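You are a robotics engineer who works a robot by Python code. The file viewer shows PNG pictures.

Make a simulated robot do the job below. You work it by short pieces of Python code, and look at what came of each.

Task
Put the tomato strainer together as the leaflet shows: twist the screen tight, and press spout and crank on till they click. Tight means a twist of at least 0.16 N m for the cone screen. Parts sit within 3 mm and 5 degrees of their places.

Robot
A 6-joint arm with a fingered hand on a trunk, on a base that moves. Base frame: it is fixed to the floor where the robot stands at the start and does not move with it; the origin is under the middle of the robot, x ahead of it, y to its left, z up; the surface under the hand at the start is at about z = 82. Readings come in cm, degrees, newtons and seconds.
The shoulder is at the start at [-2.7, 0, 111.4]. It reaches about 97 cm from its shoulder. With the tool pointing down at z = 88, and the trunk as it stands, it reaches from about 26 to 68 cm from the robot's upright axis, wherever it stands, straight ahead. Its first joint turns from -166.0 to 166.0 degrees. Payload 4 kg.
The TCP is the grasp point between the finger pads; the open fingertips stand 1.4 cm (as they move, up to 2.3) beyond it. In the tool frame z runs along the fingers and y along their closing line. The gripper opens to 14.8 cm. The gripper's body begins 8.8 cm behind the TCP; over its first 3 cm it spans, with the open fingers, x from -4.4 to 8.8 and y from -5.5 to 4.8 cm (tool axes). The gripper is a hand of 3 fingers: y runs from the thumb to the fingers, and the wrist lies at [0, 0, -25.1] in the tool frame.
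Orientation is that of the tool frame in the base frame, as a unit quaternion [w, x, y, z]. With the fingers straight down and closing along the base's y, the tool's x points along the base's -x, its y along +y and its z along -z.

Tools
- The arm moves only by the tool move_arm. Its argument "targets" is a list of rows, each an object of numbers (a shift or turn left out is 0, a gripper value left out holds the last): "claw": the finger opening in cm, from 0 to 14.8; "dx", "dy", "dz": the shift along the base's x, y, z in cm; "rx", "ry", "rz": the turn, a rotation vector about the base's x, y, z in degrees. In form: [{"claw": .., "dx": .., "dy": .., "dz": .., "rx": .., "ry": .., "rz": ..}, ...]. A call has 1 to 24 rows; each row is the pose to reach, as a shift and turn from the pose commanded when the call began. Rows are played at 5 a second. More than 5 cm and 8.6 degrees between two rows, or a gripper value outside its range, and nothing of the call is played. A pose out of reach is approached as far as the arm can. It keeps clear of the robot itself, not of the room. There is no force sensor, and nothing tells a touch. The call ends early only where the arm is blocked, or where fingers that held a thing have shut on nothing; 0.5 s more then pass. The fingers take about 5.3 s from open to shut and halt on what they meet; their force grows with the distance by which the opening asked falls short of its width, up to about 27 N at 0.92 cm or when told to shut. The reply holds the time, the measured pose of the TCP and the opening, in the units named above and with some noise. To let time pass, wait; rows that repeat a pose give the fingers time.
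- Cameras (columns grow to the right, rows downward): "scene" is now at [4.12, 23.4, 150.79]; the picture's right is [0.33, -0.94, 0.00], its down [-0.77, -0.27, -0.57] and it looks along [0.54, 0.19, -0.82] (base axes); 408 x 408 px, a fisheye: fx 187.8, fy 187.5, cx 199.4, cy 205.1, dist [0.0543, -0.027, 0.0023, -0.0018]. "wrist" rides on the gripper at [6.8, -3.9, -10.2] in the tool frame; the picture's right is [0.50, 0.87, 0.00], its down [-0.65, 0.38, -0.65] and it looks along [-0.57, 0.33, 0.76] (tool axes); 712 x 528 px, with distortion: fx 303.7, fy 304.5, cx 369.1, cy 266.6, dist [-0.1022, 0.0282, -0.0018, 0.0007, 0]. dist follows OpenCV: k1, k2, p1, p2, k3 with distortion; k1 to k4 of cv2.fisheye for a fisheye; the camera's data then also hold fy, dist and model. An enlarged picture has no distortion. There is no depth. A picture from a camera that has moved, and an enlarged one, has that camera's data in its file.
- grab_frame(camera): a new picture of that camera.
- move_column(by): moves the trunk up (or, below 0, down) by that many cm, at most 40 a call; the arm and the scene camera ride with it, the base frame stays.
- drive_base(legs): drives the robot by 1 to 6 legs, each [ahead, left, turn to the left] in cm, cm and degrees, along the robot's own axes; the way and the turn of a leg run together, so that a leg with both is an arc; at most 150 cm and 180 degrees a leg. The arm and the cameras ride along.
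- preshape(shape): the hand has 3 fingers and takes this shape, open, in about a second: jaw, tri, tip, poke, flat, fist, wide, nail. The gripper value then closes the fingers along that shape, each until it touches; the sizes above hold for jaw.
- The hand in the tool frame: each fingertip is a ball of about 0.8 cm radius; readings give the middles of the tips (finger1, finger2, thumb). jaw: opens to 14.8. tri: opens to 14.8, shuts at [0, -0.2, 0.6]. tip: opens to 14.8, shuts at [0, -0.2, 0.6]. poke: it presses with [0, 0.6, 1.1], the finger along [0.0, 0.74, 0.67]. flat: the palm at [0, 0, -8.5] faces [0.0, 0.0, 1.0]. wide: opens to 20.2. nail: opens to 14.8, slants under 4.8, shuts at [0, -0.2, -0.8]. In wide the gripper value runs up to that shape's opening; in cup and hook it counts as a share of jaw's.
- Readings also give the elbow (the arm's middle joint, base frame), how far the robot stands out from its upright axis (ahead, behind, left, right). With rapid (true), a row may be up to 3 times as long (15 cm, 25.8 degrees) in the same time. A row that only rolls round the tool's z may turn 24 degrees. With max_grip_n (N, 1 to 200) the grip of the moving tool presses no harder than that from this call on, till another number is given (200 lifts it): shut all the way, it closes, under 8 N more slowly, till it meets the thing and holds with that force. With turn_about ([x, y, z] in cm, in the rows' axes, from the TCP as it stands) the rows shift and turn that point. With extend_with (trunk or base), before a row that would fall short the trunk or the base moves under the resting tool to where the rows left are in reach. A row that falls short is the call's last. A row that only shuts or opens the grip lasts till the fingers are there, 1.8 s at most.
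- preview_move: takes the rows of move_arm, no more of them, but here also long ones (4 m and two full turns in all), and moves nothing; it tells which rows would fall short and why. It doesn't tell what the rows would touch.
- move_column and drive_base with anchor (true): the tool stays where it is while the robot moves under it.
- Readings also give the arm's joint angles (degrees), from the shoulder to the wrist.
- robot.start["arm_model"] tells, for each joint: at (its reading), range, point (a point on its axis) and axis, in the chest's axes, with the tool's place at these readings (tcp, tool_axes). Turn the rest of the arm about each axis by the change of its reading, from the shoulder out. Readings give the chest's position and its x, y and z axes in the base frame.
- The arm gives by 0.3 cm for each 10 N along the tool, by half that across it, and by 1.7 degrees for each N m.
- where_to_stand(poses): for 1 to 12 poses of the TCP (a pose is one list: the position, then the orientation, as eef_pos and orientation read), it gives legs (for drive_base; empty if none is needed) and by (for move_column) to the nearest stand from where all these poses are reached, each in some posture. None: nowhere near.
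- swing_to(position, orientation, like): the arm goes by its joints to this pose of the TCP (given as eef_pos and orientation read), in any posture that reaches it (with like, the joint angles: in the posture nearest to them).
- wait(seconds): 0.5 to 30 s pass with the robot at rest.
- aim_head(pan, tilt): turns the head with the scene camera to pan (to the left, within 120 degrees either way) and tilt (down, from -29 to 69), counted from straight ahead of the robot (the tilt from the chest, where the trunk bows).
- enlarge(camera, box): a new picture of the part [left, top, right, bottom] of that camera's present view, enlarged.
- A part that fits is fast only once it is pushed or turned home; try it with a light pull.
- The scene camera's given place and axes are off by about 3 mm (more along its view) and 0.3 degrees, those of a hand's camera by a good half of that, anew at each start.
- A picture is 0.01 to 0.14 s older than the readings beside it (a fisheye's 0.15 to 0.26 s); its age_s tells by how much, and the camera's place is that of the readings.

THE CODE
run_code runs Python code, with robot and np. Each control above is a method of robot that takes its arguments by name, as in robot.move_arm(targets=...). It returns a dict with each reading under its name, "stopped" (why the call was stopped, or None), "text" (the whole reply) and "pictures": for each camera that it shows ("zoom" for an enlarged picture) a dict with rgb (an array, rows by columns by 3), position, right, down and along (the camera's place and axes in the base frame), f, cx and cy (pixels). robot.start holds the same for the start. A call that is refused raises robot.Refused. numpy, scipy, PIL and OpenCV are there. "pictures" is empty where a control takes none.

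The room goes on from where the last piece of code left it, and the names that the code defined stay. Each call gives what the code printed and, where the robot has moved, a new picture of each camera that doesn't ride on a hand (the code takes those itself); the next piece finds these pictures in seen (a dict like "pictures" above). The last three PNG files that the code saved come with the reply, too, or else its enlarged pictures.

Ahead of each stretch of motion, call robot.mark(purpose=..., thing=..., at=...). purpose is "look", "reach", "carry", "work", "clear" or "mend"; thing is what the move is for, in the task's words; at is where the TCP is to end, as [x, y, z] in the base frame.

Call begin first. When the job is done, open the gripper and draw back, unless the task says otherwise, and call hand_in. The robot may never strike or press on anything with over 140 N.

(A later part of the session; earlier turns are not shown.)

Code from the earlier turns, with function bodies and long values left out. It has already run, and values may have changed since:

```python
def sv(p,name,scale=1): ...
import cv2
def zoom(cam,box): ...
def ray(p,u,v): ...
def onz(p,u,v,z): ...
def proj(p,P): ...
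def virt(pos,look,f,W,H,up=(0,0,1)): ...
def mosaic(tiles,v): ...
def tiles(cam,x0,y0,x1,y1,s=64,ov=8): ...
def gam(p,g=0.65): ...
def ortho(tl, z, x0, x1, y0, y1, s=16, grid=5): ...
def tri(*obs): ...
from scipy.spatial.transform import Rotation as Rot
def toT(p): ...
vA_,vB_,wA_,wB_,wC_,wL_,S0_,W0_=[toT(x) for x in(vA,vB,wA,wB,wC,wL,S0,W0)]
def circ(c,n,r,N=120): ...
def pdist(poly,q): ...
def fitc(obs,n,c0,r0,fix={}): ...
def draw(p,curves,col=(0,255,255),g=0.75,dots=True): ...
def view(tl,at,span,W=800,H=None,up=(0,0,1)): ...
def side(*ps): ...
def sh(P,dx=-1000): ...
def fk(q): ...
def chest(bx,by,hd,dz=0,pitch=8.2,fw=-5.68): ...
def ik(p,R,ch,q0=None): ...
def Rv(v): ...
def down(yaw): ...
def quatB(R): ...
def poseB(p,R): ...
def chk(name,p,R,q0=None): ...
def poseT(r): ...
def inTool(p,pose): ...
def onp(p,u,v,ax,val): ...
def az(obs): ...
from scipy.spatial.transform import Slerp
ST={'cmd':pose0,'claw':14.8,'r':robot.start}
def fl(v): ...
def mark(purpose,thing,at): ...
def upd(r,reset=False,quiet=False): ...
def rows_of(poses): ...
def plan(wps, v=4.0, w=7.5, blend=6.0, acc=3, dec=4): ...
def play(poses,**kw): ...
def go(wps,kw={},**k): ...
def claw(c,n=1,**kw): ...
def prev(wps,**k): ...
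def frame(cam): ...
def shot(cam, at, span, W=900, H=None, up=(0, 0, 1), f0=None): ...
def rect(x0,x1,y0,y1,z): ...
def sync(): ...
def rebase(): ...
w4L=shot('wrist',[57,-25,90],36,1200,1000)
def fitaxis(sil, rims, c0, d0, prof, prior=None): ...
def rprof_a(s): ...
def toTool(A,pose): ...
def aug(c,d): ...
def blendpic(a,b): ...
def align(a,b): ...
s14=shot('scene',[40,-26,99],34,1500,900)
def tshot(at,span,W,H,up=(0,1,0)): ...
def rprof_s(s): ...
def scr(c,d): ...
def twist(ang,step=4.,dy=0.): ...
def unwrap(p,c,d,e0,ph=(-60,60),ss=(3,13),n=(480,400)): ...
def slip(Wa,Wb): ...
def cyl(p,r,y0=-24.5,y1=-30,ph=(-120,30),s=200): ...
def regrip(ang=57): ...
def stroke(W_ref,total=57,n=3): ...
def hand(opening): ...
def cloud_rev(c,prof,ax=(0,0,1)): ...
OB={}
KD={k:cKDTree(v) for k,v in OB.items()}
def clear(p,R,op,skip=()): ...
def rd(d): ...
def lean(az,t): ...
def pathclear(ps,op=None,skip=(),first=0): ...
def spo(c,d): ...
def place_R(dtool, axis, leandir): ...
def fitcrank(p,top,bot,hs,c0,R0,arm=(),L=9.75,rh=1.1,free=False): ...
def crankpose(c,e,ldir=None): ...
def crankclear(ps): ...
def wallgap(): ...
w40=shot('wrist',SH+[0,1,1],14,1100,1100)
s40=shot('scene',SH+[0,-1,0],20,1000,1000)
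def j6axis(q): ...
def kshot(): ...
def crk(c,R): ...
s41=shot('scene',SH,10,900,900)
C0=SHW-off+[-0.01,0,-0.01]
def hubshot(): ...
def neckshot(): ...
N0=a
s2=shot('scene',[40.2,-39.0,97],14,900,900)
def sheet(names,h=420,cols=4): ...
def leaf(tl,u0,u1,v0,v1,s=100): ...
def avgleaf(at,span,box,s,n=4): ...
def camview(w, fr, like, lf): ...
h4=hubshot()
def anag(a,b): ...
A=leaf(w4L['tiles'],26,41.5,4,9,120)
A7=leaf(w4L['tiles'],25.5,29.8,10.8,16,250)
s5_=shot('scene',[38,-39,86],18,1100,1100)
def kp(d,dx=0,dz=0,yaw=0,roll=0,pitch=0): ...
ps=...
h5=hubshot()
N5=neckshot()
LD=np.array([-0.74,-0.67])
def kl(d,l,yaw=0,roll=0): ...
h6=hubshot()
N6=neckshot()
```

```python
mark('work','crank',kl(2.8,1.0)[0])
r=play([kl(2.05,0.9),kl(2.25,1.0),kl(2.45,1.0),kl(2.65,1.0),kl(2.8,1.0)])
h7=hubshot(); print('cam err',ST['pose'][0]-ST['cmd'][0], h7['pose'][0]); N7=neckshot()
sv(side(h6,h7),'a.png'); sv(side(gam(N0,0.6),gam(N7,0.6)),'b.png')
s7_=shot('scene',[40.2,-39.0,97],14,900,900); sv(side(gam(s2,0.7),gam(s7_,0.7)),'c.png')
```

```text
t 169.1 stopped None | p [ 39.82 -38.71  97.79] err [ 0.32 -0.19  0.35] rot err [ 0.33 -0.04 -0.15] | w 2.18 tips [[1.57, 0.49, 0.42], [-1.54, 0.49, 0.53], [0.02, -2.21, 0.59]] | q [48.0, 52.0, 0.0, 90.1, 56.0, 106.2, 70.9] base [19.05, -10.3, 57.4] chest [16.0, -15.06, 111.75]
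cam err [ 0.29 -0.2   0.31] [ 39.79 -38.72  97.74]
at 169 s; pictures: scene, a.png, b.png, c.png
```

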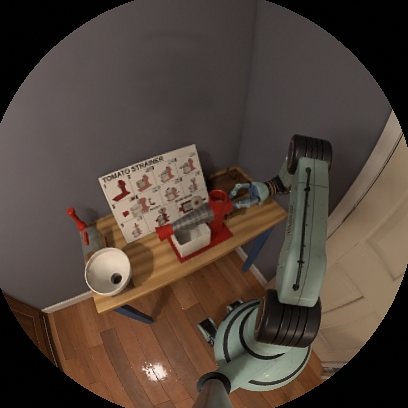

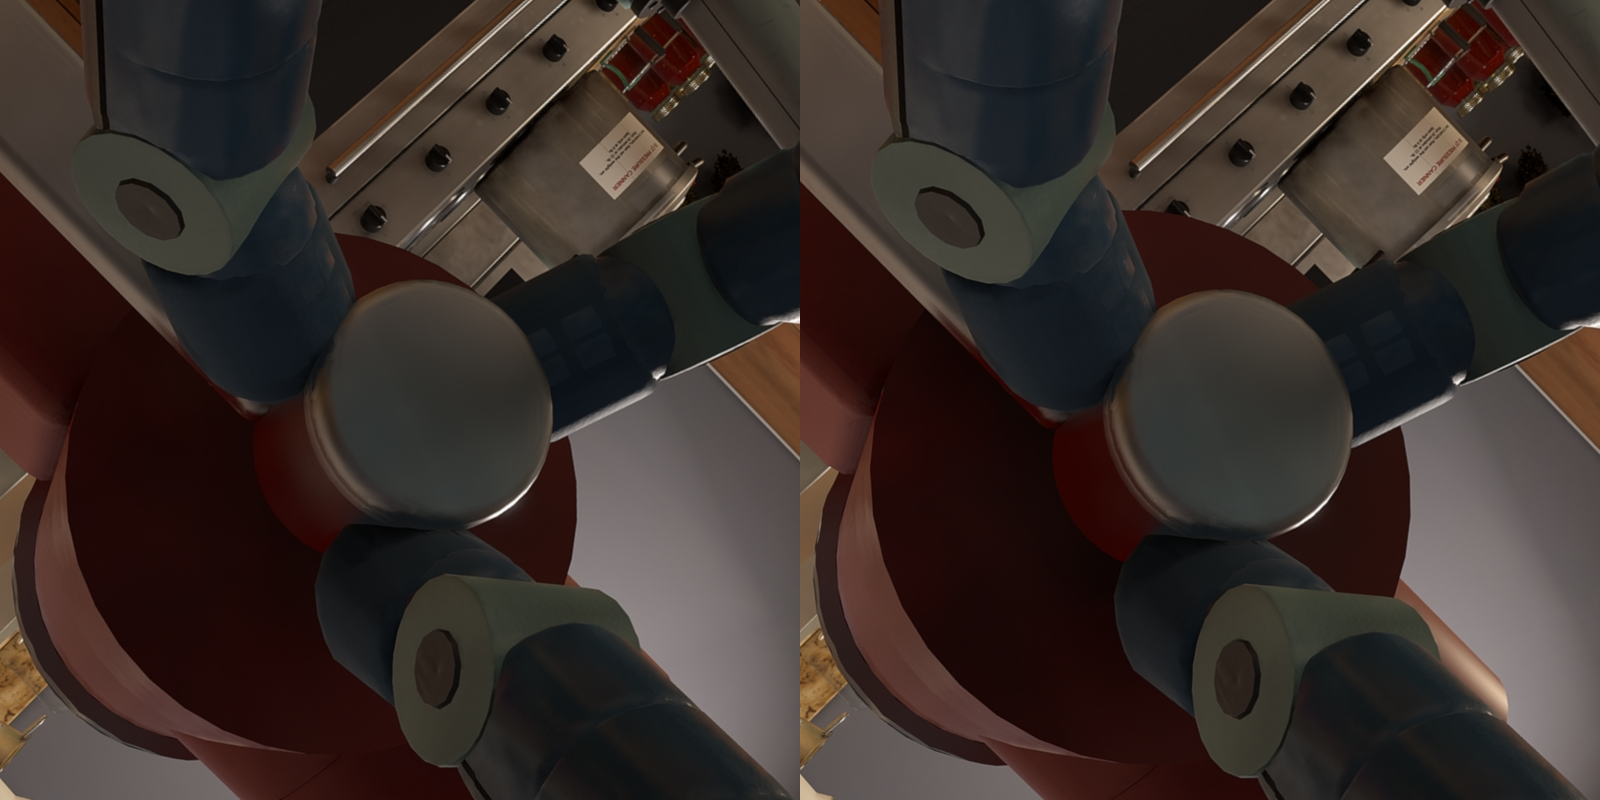

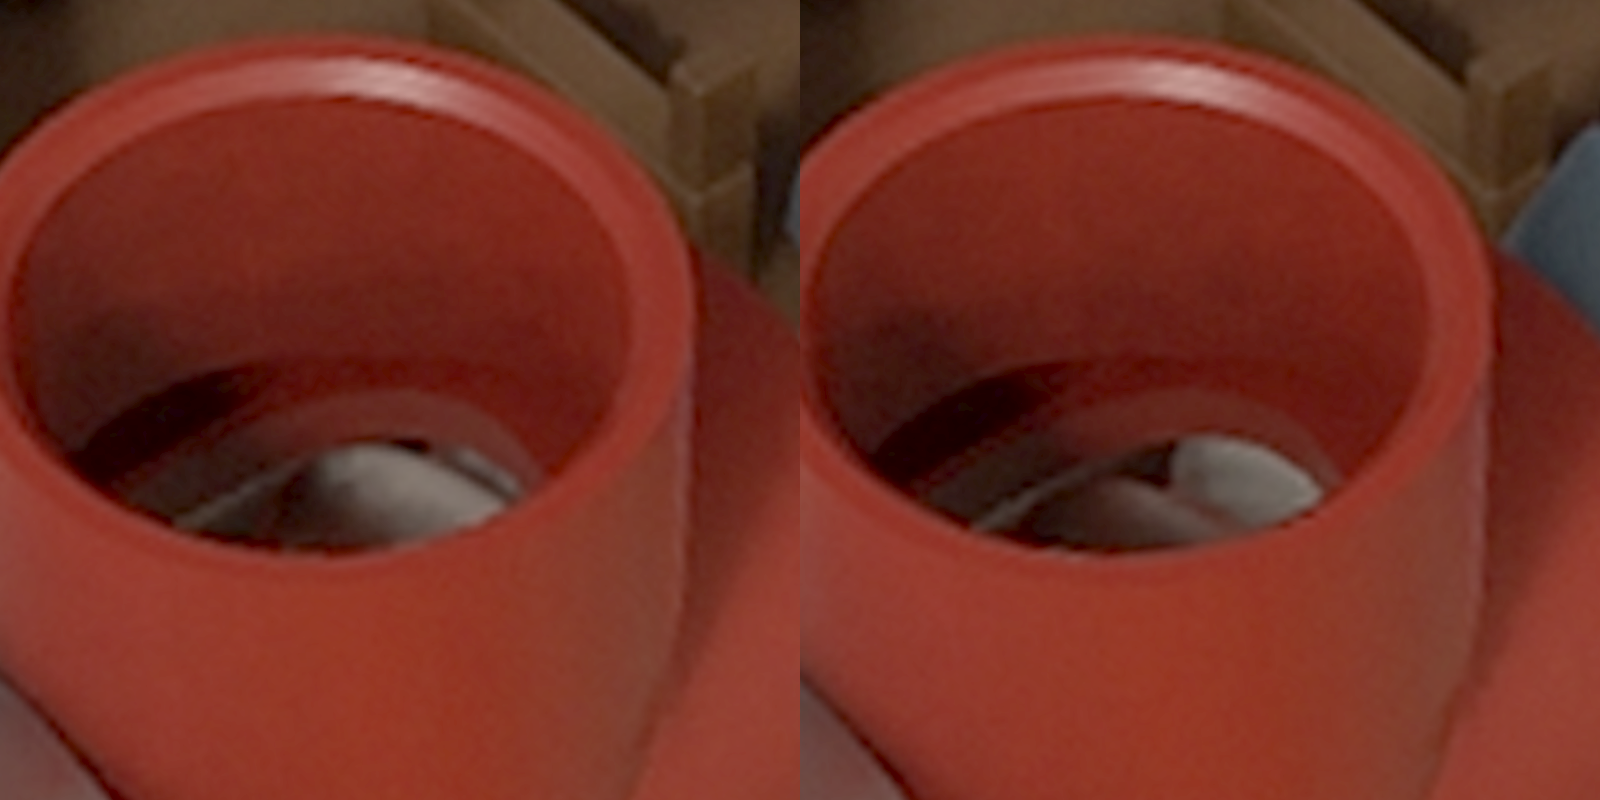

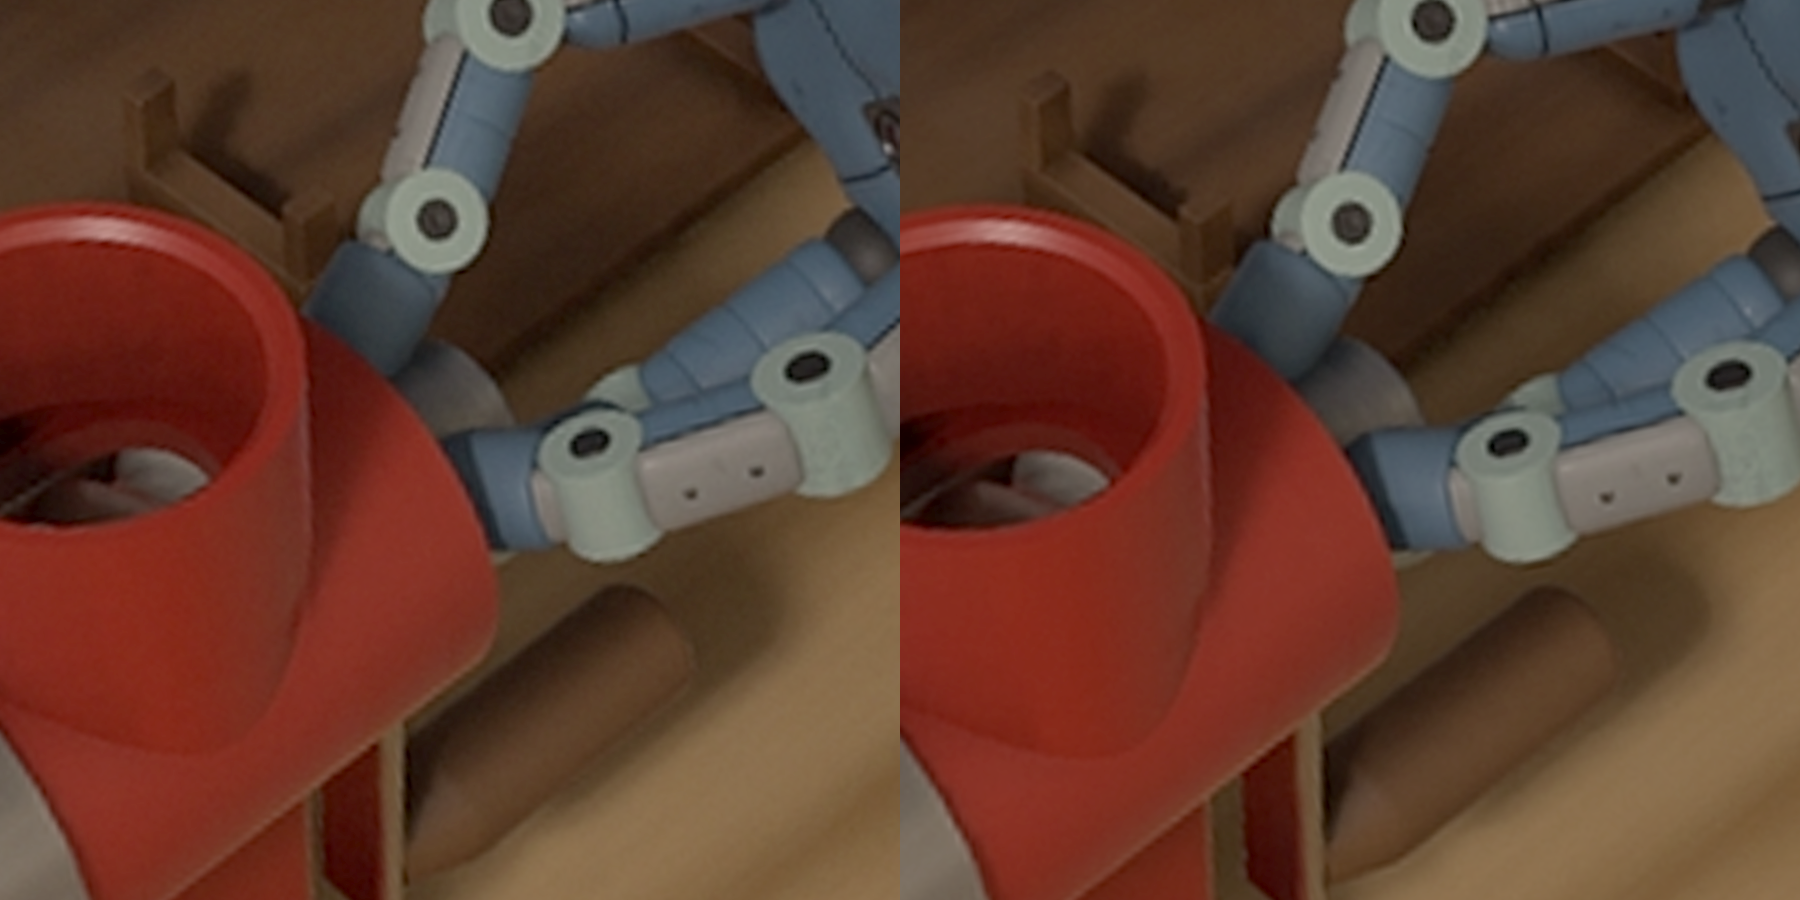

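```python
def g_(p): return cv2.GaussianBlur(gam(p,0.6)['rgb'].astype('float32'),(0,0),3)
def alignN(a,b):
    A_=g_(a)[...,0]; B_=g_(b)[...,0]; m=np.zeros(A_.shape,'uint8'); m[20:760,10:680]=1; m[400:560,130:560]=0
    Wm=np.eye(2,3,dtype='float32'); cv2.findTransformECC(A_,B_,Wm,cv2.MOTION_TRANSLATION,(3,100,1e-6),m,1)
    o=dict(b); o['rgb']=cv2.warpAffine(b['rgb'],Wm,(800,800),flags=cv2.INTER_LINEAR|cv2.WARP_INVERSE_MAP); return o
def strip(L):
    ims=[]
    for nm,p in L:
        q=alignN(N0,p); im=cv2.resize(gam(q,0.45)['rgb'][410:570,240:560],None,fx=2,fy=2,interpolation=cv2.INTER_CUBIC); im=cv2.GaussianBlur(im,(0,0),3)
        for u in range(0,640,80): cv2.line(im,(u,0),(u,320),(0,160,160),1)
        for u in range(0,320,80): cv2.line(im,(0,u),(640,u),(0,160,160),1)
        cv2.putText(im,nm,(5,22),0,0.8,(0,255,255),2); ims.append(im)
    while len(ims)%3: ims.append(ims[0]*0)
    return dict(rgb=np.vstack([np.hstack(ims[i:i+3]) for i in range(0,len(ims),3)]))
sv(strip([(n,globals()[n]) for n in ['N0','N1','N2','N3','N4','N5','N6','N7']]),'a.png')
w7_=shot('wrist',[40.3,-36.7,98.1],9,1300,1300); sv(gam(w7_,0.45),'b.png')
```

```text
at 169 s; pictures: a.png, b.png
```

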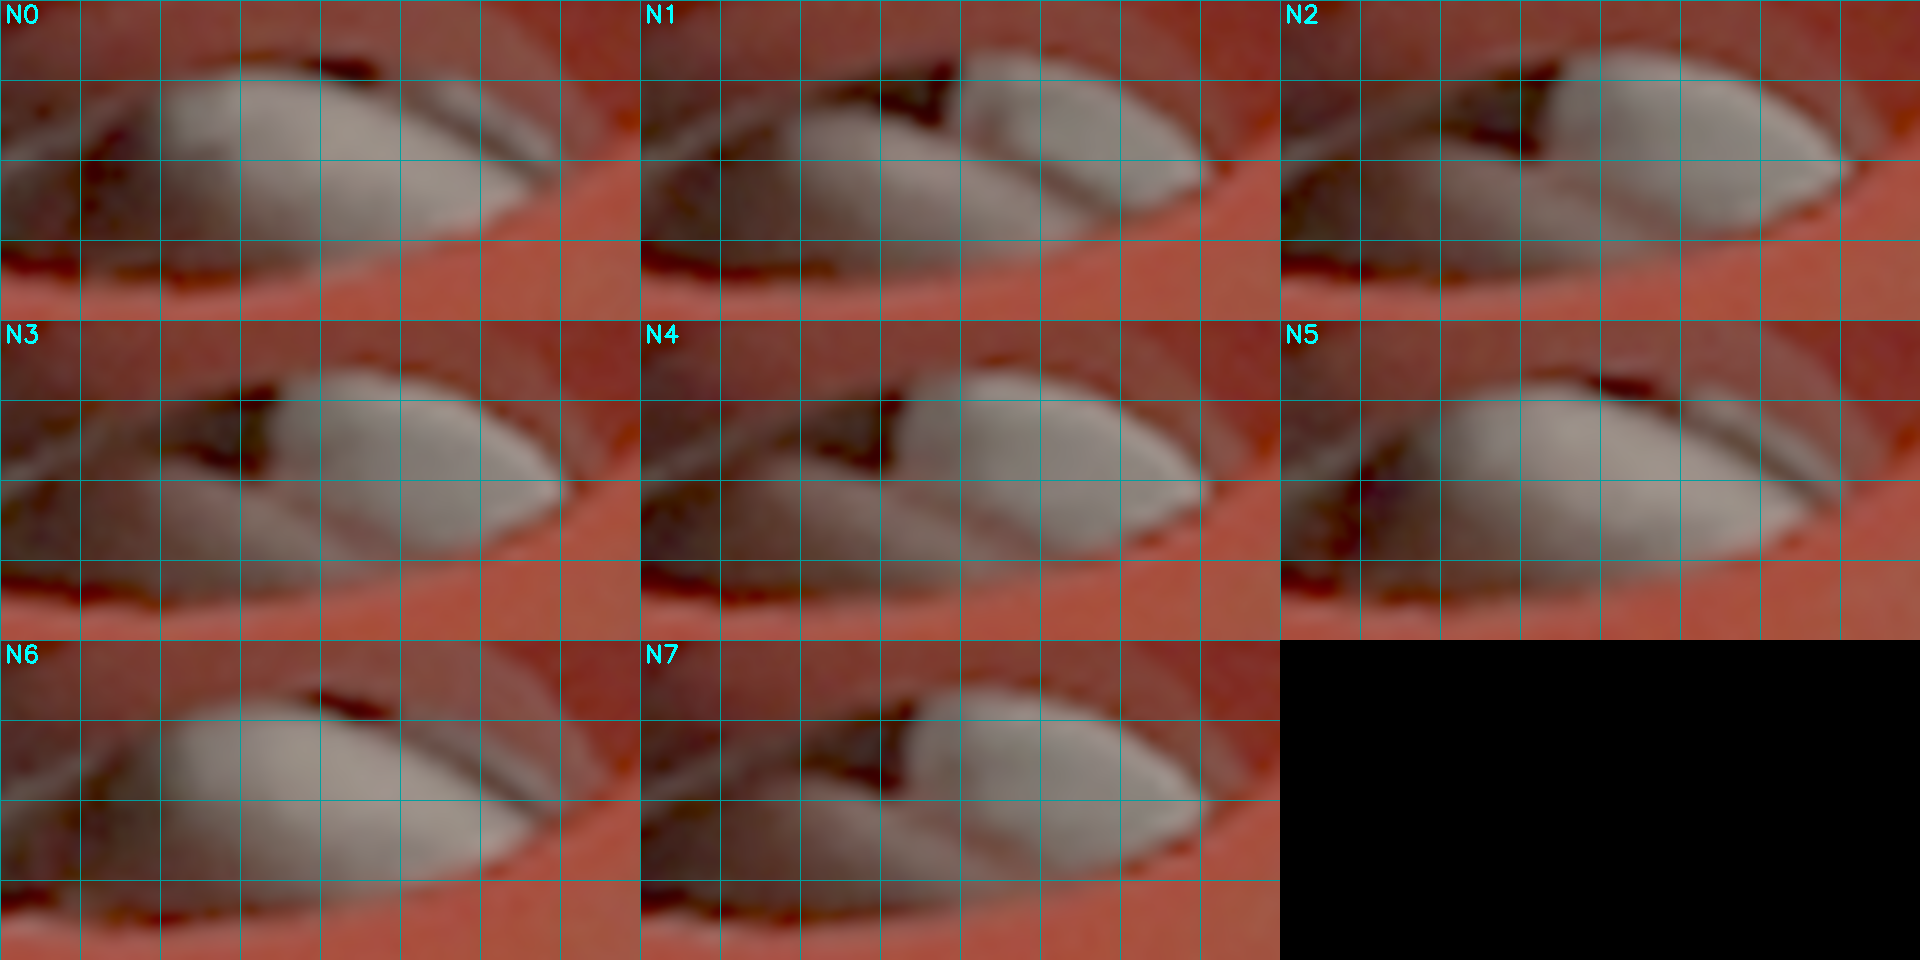

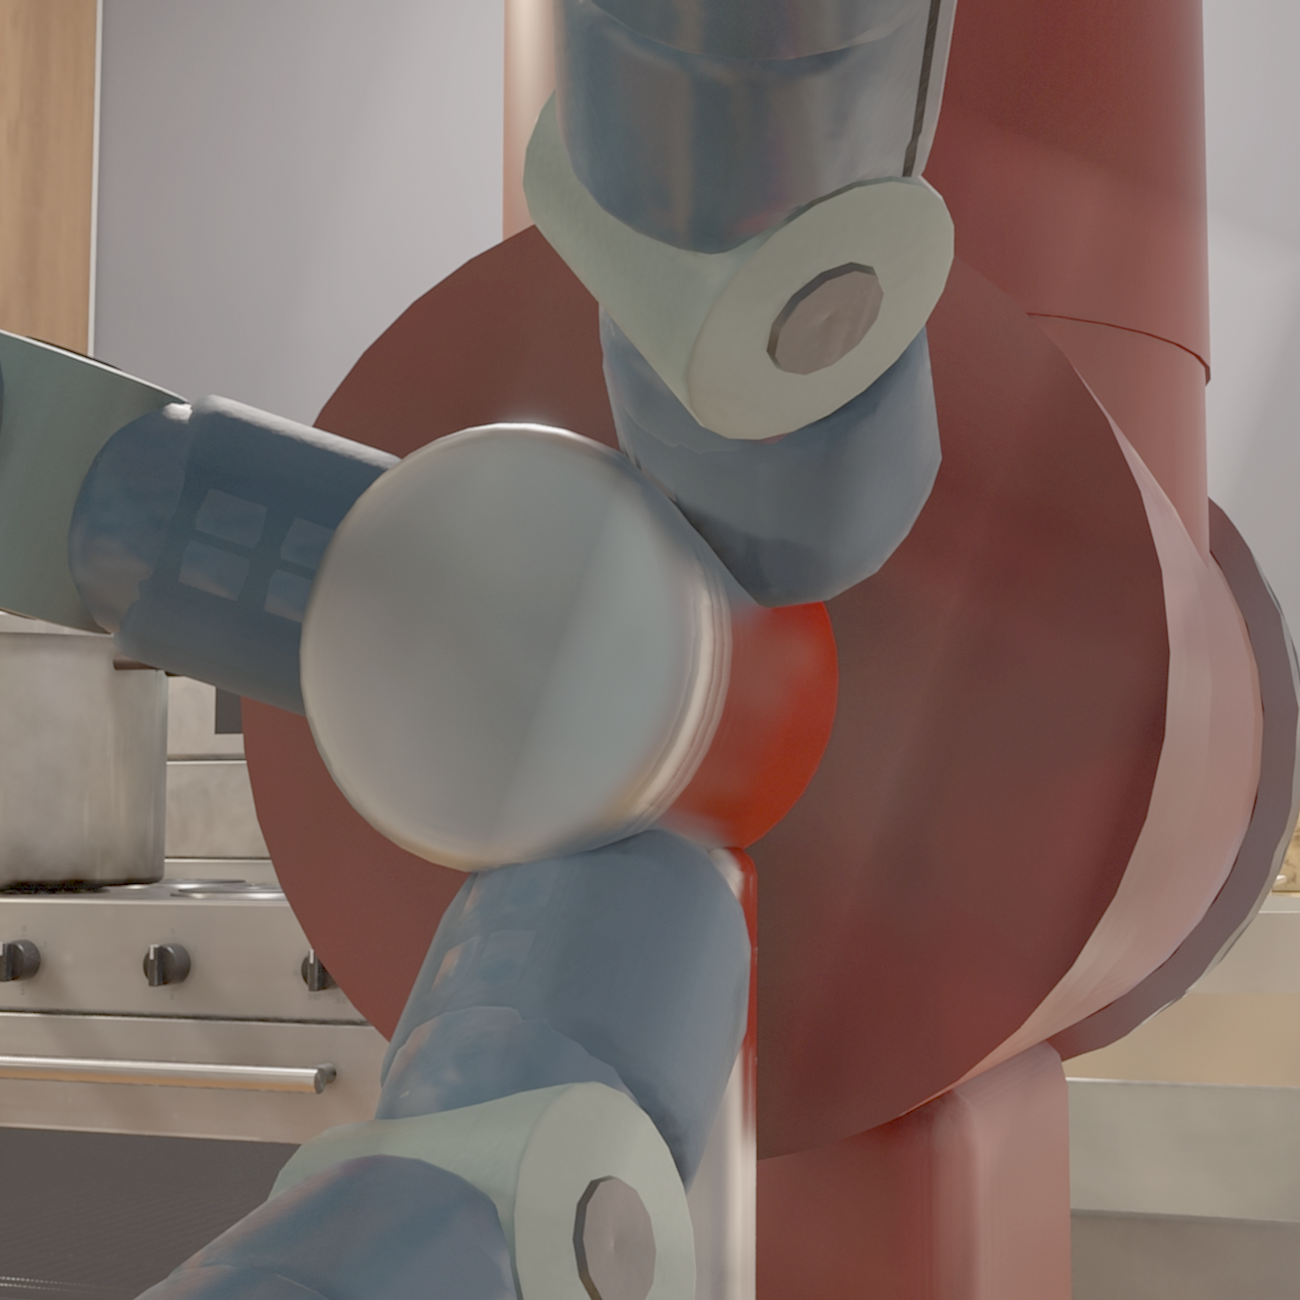

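```python
print({k:(v.min(0),v.max(0)) for k,v in OB.items()})
print([ (j['range']) for j in robot.start['arm_model']['joints']] if isinstance(robot.start['arm_model'],dict) and 'joints' in robot.start['arm_model'] else robot.start['arm_model'])
v40=view(w40['tiles'],[40.4,-38,98.1],9,1100,1100)
bf=fitc([(v40,[(205,355),(193,420),(700,133),(800,178),(880,245),(940,340),(966,440),(963,520),(930,620),(878,695),(790,760),(700,795),(570,810)])],[0,1,0],[40.3,-36.6,98.1],3.4,fix={3:3.4}); print(bf)
print(onz(v40,553,632,bf[0][2]+0.07))
nk=shot('scene',[40.2,-31.65,103.5],9,1000,1000)
sv(draw(gam(nk,0.55),[circ([40.18,-31.65,104.46],[0,0,1],2.65),circ([40.18,-31.65,101.5],[0,0,1],2.65),circ([40.18,-31.65,101.5],[0,0,1],2.0)]),'a.png')
```

```text
{'leaflet': (array([ 52.7, -38.3,  82. ]), array([ 72. ,   4.2, 109.2])), 'pusher': (array([65.5, 19.4, 82. ]), array([69.9, 23.8, 99.1])), 'guard': (array([49.3, 12.3, 82. ]), array([60.8, 23.5, 95. ])), 'hopper': (array([29.35,  4.25, 82.  ]), array([46.25, 21.15, 95.2 ])), 'body': (array([ 36.38, -36.7 ,  82.  ]), array([ 43.88,  -8.5 , 104.5 ])), 'tub': (array([ 35.15, -26.65,  83.  ]), array([ 45.15, -13.65,  92.5 ])), 'handle': (array([35.45, -2.65, 82.  ]), array([37.65, -0.45, 89.8 ]))}
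{'at': [-26.05, -2.71, 0.0, 90.57, -3.62, 84.73, -63.84], 'range': [[-164.0, 164.0], [-84.0, 118.0], [0.0, 0.0], [2.0, 147.0], [-164.0, 164.0], [-115.0, 115.0], [-172.0, 172.0]], 'point': [[3.0, 0.0, -16.75], [3.0, 0.0, 0.0], [2.52, -0.23, 11.22], [4.82, 0.89, 37.58], [14.62, 5.68, 41.79], [35.72, 15.99, 42.67], [36.73, 15.99, 35.74]], 'axis': [[0.0, 0.0, -1.0], [-0.4391, 0.8984, 0.0], [0.0, 0.0, 0.0], [-0.4391, 0.8984, 0.0], [0.8978, 0.4388, 0.0374], [-0.4361, 0.8977, -0.0632], [0.1434, 0.0, -0.9897]], 'slides': [False, False, False, False, False, False, False], 'tcp': [39.32, 15.99, 17.86], 'tool_axes': [[-0.9897, 0.0002, -0.1434], [0.0002, 1.0, 0.0001], [0.1434, 0.0, -0.9897]]}
(array([ 40.48, -36.45,  97.96,   3.4 ]), 1.767199252071046)
[ 40.54 -39.27  98.03]
at 169 s; pictures: a.png
```

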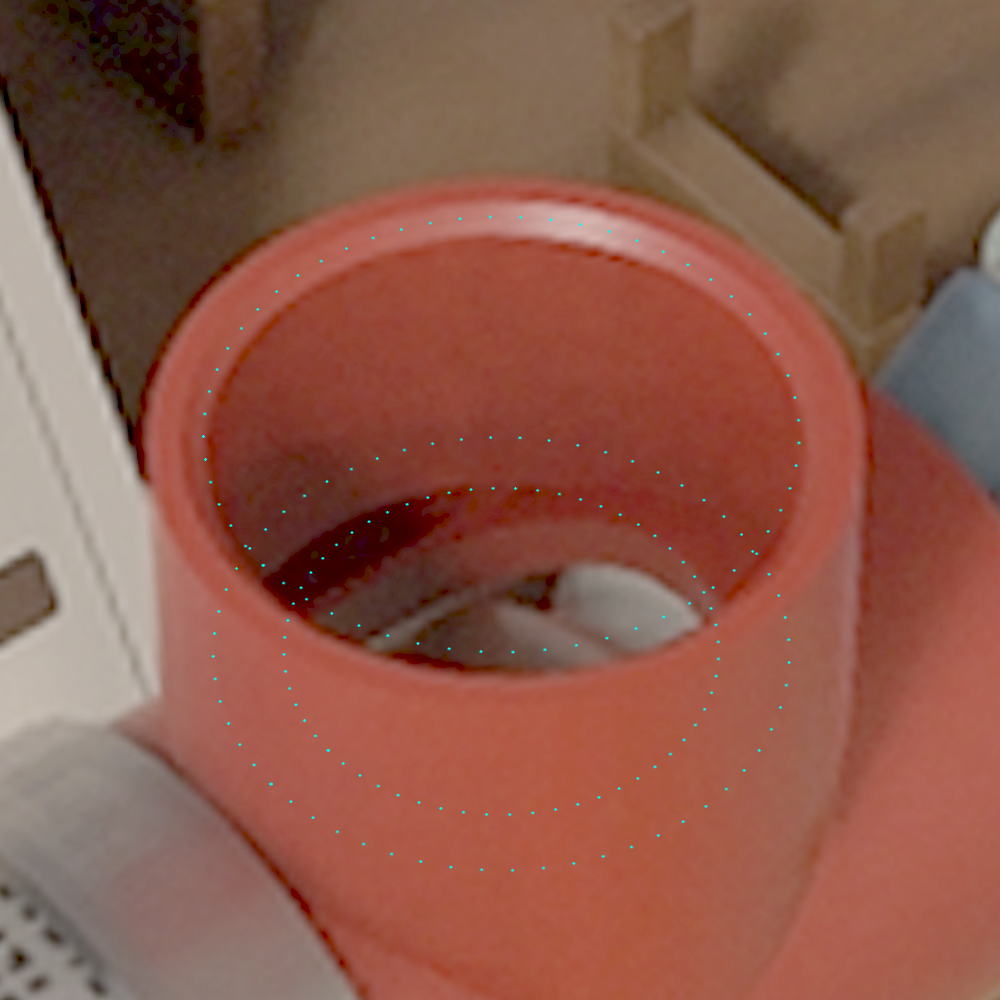

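```python
c=bf[0][:3]; Y=np.array([0,1.,0])
a_=draw(gam(v40,0.5),[circ(c,Y,3.4,200),circ(c,Y,0.6),circ(c-Y*2.5,Y,0.32),circ(c-Y*2.8,Y,0.32)])
sv(a_,'a.png'); print(v40['position'])
q14=view(s14['tiles'],[40.13,-36.5,99],11,900,900); q40=view(s40['tiles'],[40.13,-36.5,99],11,900,900); qA=view(s41['tiles'],[40.13,-36.5,99],11,900,900)
c2=np.array([40.13,-36.7,98.1]); cur=[circ(c2,Y,3.4,120),circ(c2-Y*2.35,Y,0.5,30),circ([40.18,-31.65,104.46],[0,0,1],3.19,120)]
sv(side(draw(gam(q14,0.6),cur),draw(gam(q40,0.6),cur)),'b.png'); print(q14['position'],q40['position'])
sv(leaf([wL_],11,18.5,10.8,17,200),'c.png')
```

```text
[ 41.95 -55.07 106.73]
[  5.56  -4.48 151.44] [  5.58  -4.49 151.44]
at 169 s; pictures: a.png, b.png, c.png
```

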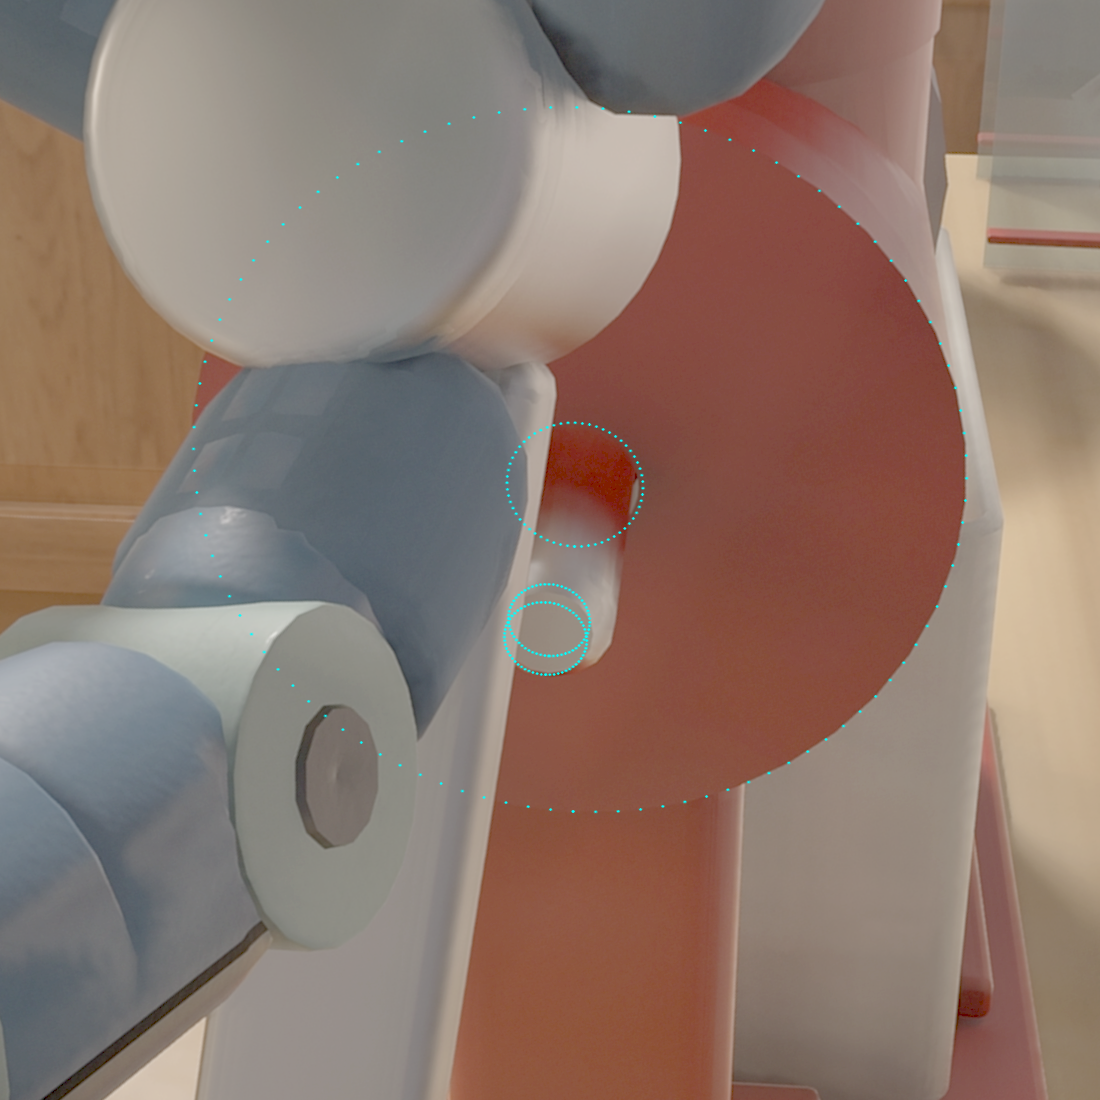

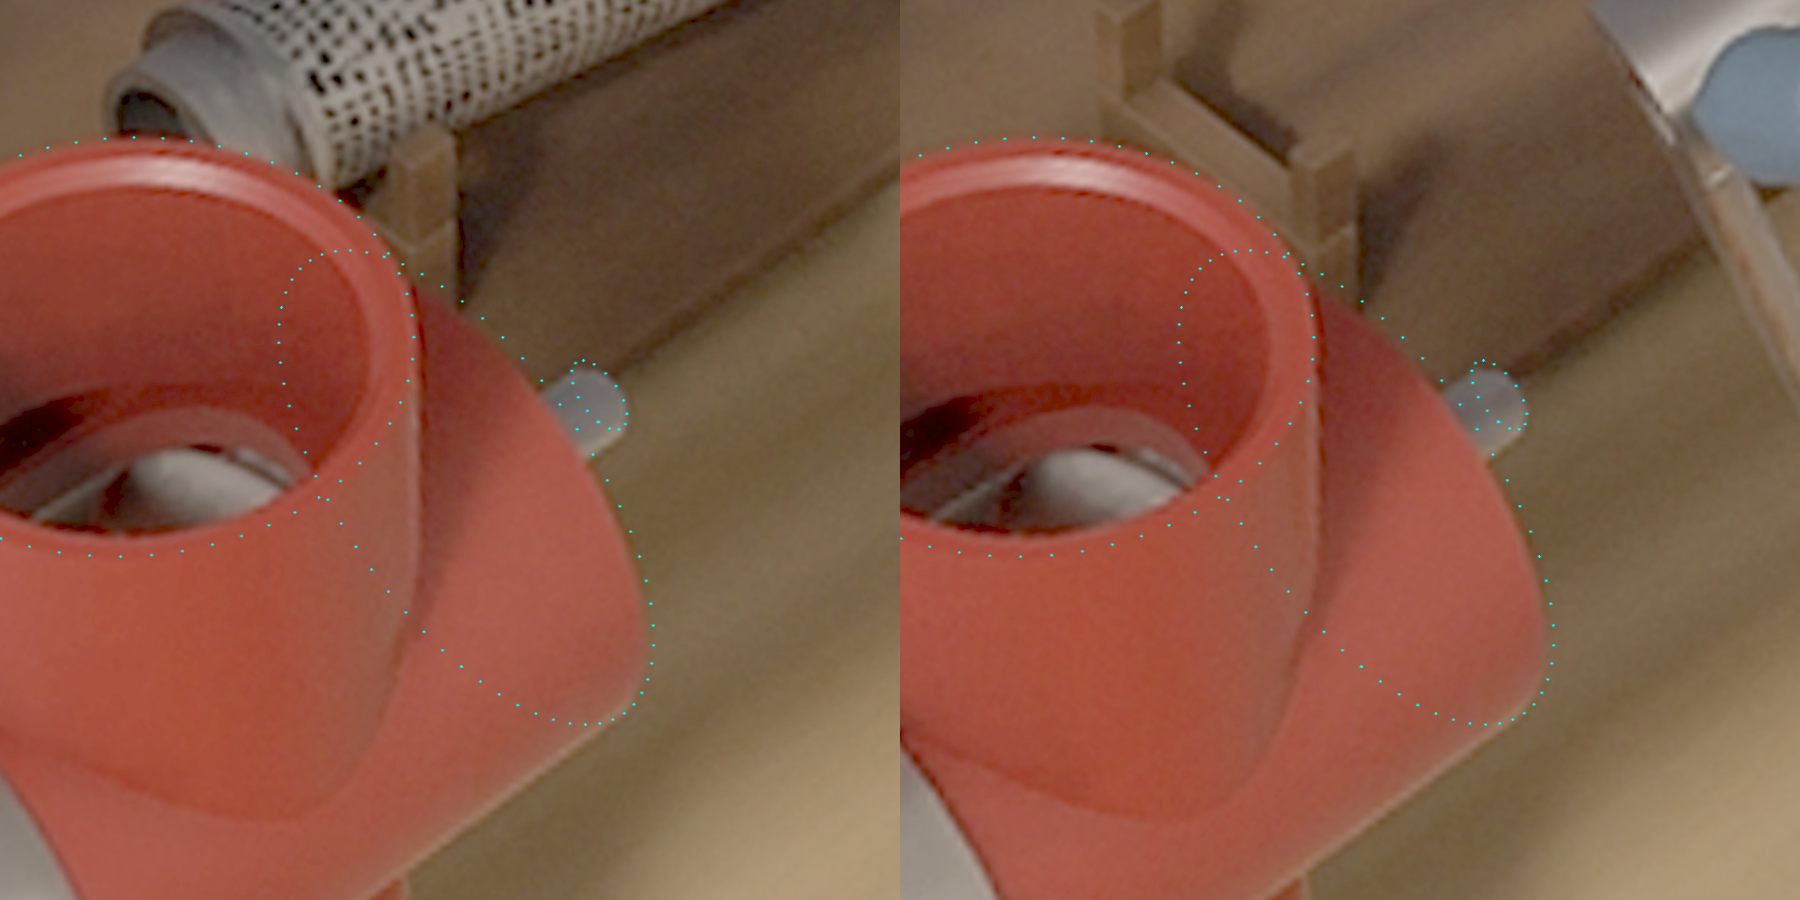

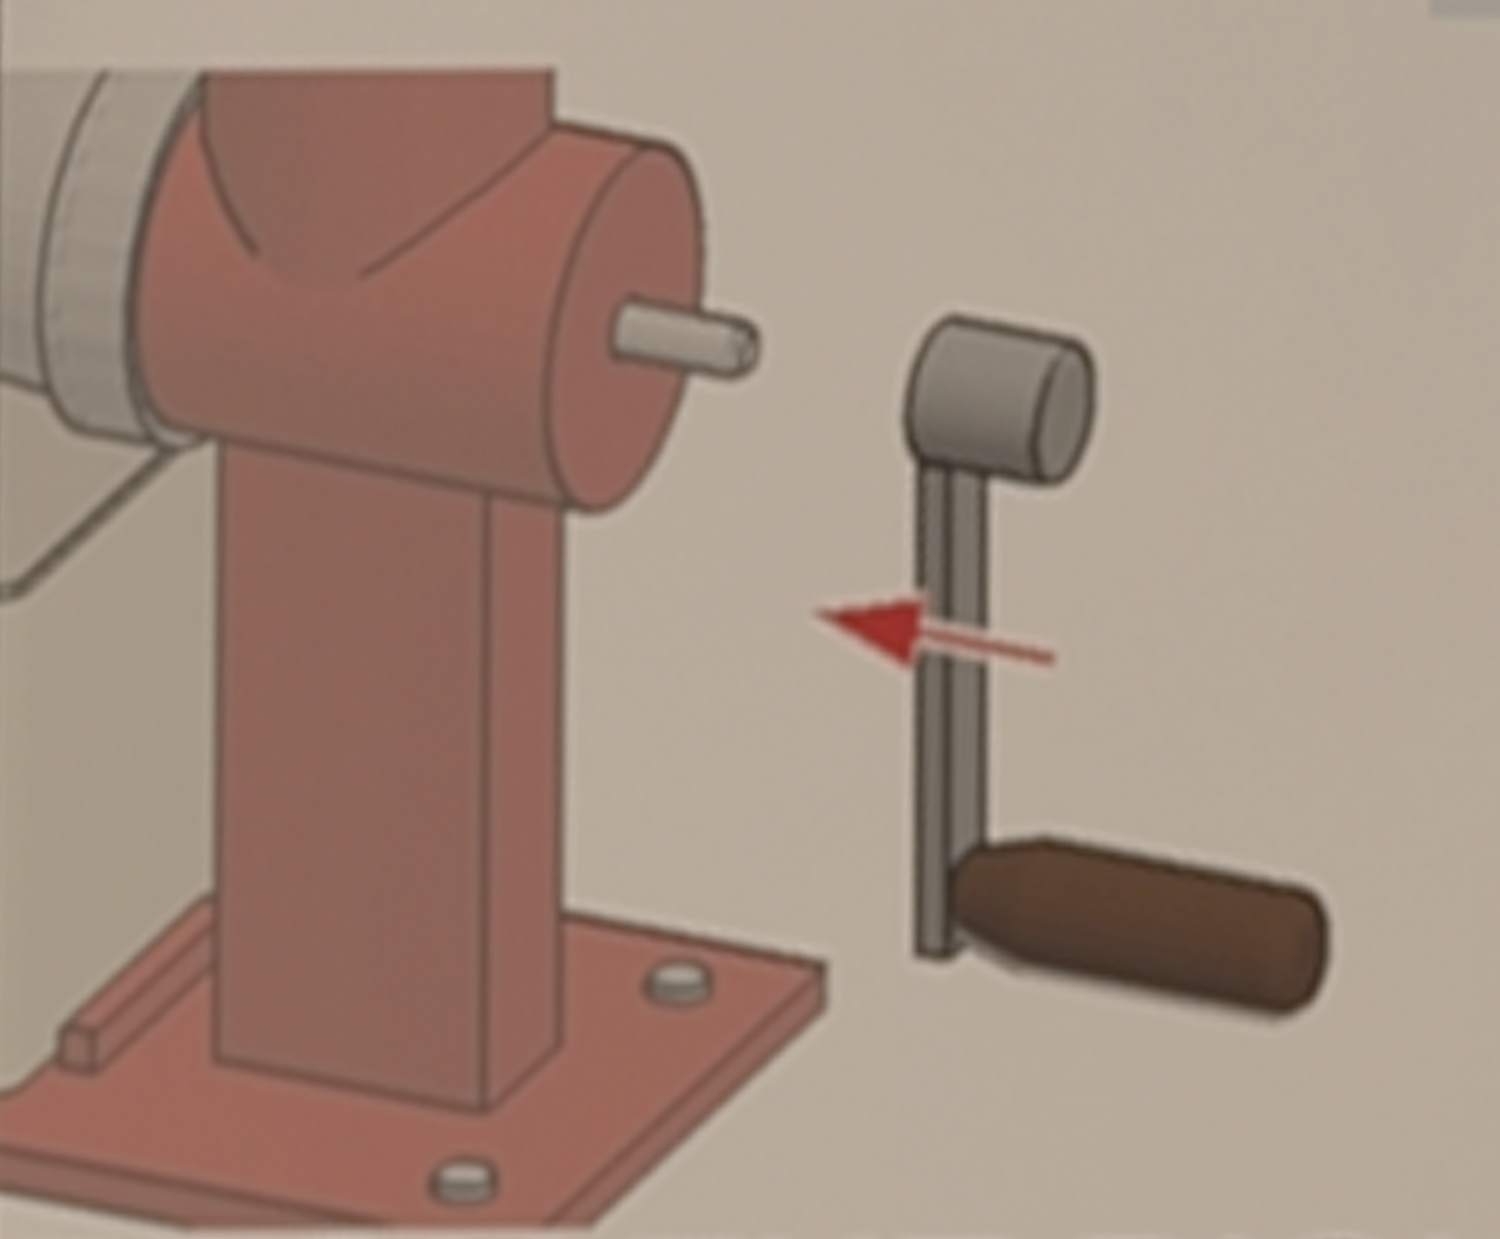

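```python
from scipy.spatial import cKDTree
def setob(k,P): OB[k]=np.array(P); KD[k]=cKDTree(OB[k])
for k in ('handle',): OB.pop(k,None); KD.pop(k,None)
def crankcloud(yf):
    c=np.array([40.15,yf,98.1]); P=[cloud_rev(c,[(0,1.3),(2.6,1.3)],(0,-1,0))]+[circ(c+[0,-2.62,0],Y,r_,30) for r_ in (0.1,.4,.7,1,1.25)]
    P+=[cloud_rev(c+[0,0,-9.75],[(0.6,.8),(2,1.17),(7.5,1.17)],(0,-1,0))]
    P+=[np.array([c+[x,-0.6,-z] for x in (-.8,0,.8) for z in np.arange(1,10.5,.3)])]
    return np.vstack(P)
setob('crank',crankcloud(-36.8))
NC=np.array([40.18,-31.65,104.46])
bar=cloud_rev([40.15,-36.62,98.1],[(0,3.3),(8.3,3.3)],(0,1,0)); bar=bar[~((np.hypot(bar[:,0]-NC[0],bar[:,1]-NC[1])<2)&(bar[:,2]>99))]
setob('body',np.vstack([bar]+[circ([40.15,-36.62,98.1],Y,r_,60) for r_ in np.arange(.6,3.3,.3)]+[cloud_rev(NC-[0,0,3.6],[(0,r_),(3.6,r_)]) for r_ in (2.62,3.19)]+[cloud_rev([40.15,-28.3,98.1],[(0,3.73),(1.7,3.73),(1.75,3.2),(14.7,1.7),(14.75,2.15),(16.5,2.0),(20,2.6)],(0,1,0)),np.array([[40.15+x,-31.7+y,z] for x in (-1.7,0,1.7) for y in (-2.7,0,2.7) for z in np.arange(83,95,.5)])]))
def tipsT(op): 
    rho=op/2+0.8; return dict(f1=np.array([rho*.866,rho/2,.6]),f2=np.array([-rho*.866,rho/2,.6]),th=np.array([0,-rho,.6]))
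Rp=Rv([15.5,0,0])@down(150); OP=9.9
TH0=np.array([40.15,-31.25,101.45]); Pp_=TH0-Rp@tipsT(OP)['th']; print(Pp_,{k:Pp_+Rp@v for k,v in tipsT(OP).items()})
print(rd(clear(Pp_,Rp,OP)), rd(clear(Pp_+[0,-.8,-.3],Rp,OP,('crank',))))
pA_,RA_,_=kl(2.65,0)
SL=Slerp([0,1],Rot.from_matrix([RA_,Rp])); Rs_=lambda t:SL(t).as_matrix()
sav=(ST['cmd'],ST['claw']); ST['cmd']=(pA_,RA_); ST['claw']=3.8
wp=[(pA_+[-0.1,-2.3,0.1],Rs_(0.13),4.3),(pA_+[-0.4,-5.0,1.5],Rs_(0.35),5.4),([38.5,-43.5,107],Rs_(0.7),7.4),(Pp_+[0,-0.5,7.5],Rp,9.5),(Pp_+[0,0,2.6],Rp,OP)]
psR=plan(wp,v=2.2,w=6,blend=3); print(len(psR)); pathclear(psR,None,('crank',))
for p,R,c in psR:
    d=clear(p,R,c); d2=clear(p,R,max(3.8,c-1)); print(np.round(p,1),round(c,1),'wristy',round((p-R[:,2]*25.1)[1],2),round(d['crank'],2),round(d2['crank'],2),round(d['body'],2))
ST['cmd'],ST['claw']=sav
prev([(pA_,RA_)]+[w_[:2] for w_ in wp]); q=chk('pinch',Pp_,Rp,np.array(ST['r']['joint angles']))
```

```text
[ 37.27 -36.21 100.7 ] {'f1': array([ 40.15, -40.85,  98.79]), 'f2': array([ 31.53, -36.05, 100.12]), 'th': array([ 40.15, -31.25, 101.45])}
{'body': 0.8, 'crank': 0.6} {'body': 0.8}
17
{'body': (0.5, 0), 'right': (-0.5, 3)}
[ 40.2 -39.2  98.1] 3.9 wristy -63.56 0.36 0.3 0.54
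[ 40.2 -40.1  98.2] 4.1 wristy -64.27 0.52 0.37 1.48
[ 40.1 -41.4  98.5] 4.5 wristy -65.0 1.08 0.83 2.75
[ 40.  -42.4  98.9] 4.9 wristy -65.18 1.97 1.67 3.64
[ 39.8 -43.2  99.8] 5.3 wristy -64.99 2.84 2.58 4.22
[ 39.6 -43.5 101. ] 5.7 wristy -64.13 3.7 3.46 4.51
[ 39.3 -43.6 102.5] 6.2 wristy -62.8 4.77 4.51 4.87
[ 39.  -43.6 104.2] 6.6 wristy -61.17 5.88 5.64 5.56
[ 38.7 -43.3 105.6] 7.1 wristy -59.1 6.53 6.34 5.36
[ 38.4 -42.4 106.7] 7.6 wristy -56.37 6.84 6.69 4.88
[ 38.1 -41.  107.4] 8.2 wristy -52.9 6.67 6.57 4.09
[ 37.7 -39.2 107.7] 8.7 wristy -48.95 6.28 6.23 3.57
[ 37.5 -37.8 107.6] 9.3 wristy -45.31 6.02 5.99 3.32
[ 37.3 -36.6 106.4] 9.6 wristy -43.31 4.63 4.63 2.82
[ 37.3 -36.4 104.9] 9.8 wristy -43.08 3.09 3.07 1.83
[ 37.3 -36.3 103.8] 9.9 wristy -42.97 2.11 2.04 1.44
[ 37.3 -36.2 103.3] 9.9 wristy -42.92 1.64 1.54 1.37
14 rows
every row is in reach
fingertips at the last pose, as now bent (base frame): [[52.1, 12.1, 102.6], [49.4, 10.7, 102.9], [49.6, 13.7, 103.2]]
pinch          [ 31.  12.   0. 113.  21.  57.  77.] 0.0 elbow [ 13.83 -27.45 145.36] wrist [ 37.27 -42.9  124.86]
at 169 s; pictures: scene
```

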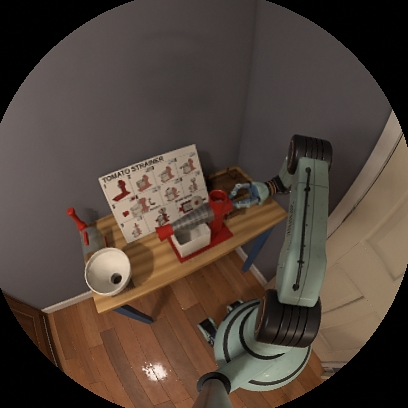

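```python
mark('mend','crank',Pp_+[0,0,2.6])
r=play([kl(2.72,0.6),kl(2.66,0.2),(pA_,RA_,None),(pA_,RA_,3.8)])
wp=[(pA_+[-0.1,-2.0,0.1],Rs_(0.14),4.3),(pA_+[-0.4,-4.0,1.5],Rs_(0.35),5.4),([38.7,-42.5,106],Rs_(0.7),7.4),(Pp_+[0,-0.5,7],Rp,9.5),(Pp_+[0,0,2.6],Rp,OP)]
psR=plan(wp,v=2.2,w=6,blend=3); print(len(psR),min((p-R[:,2]*25.1)[1] for p,R,c in psR)); pathclear(psR,None,(),2)
r=play(psR)
f=sync(); print(f['position'],ST['pose'][0])
w42=shot('wrist',[40.15,-35.5,100],18,1400,1000,up=(-1,0,0)); s42=shot('scene',[40.2,-35,100],22,1000,1000)
sv(gam(w42,0.6),'a.png'); sv(gam(s42,0.7),'b.png')
```

```text
t 170.7 stopped None | p [ 40.24 -38.69  98.2 ] err [-0.01 -0.02  0.09] rot err [-0.12  0.33  0.41] | w 3.93 tips [[2.39, 1.47, 0.6], [-2.26, 1.33, 0.63], [-0.04, -2.73, 0.61]] | q [47.5, 51.7, 0.0, 89.3, 56.0, 106.5, 72.0] base [19.05, -10.31, 57.4] chest [16.1, -15.11, 111.77]
17 -64.48484312600402
{'body': (1.4, 16), 'crank': (0.9, 2), 'right': (0.2, 2)}
t 174.5 stopped None | p [ 37.3  -36.36 103.3 ] err [ 0.03 -0.15  0.  ] rot err [ 0.1   0.39 -0.16] | w 9.71 tips [[4.92, 2.78, 0.62], [-4.97, 2.83, 0.56], [0.01, -5.77, 0.62]] | q [31.0, 9.9, 0.0, 111.5, 19.7, 61.5, 78.4] base [19.05, -10.31, 57.4] chest [16.1, -15.11, 111.76]
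[ 45.11 -39.11 113.24] [ 37.25 -36.4  103.35]
at 174 s; pictures: scene, a.png, b.png
```

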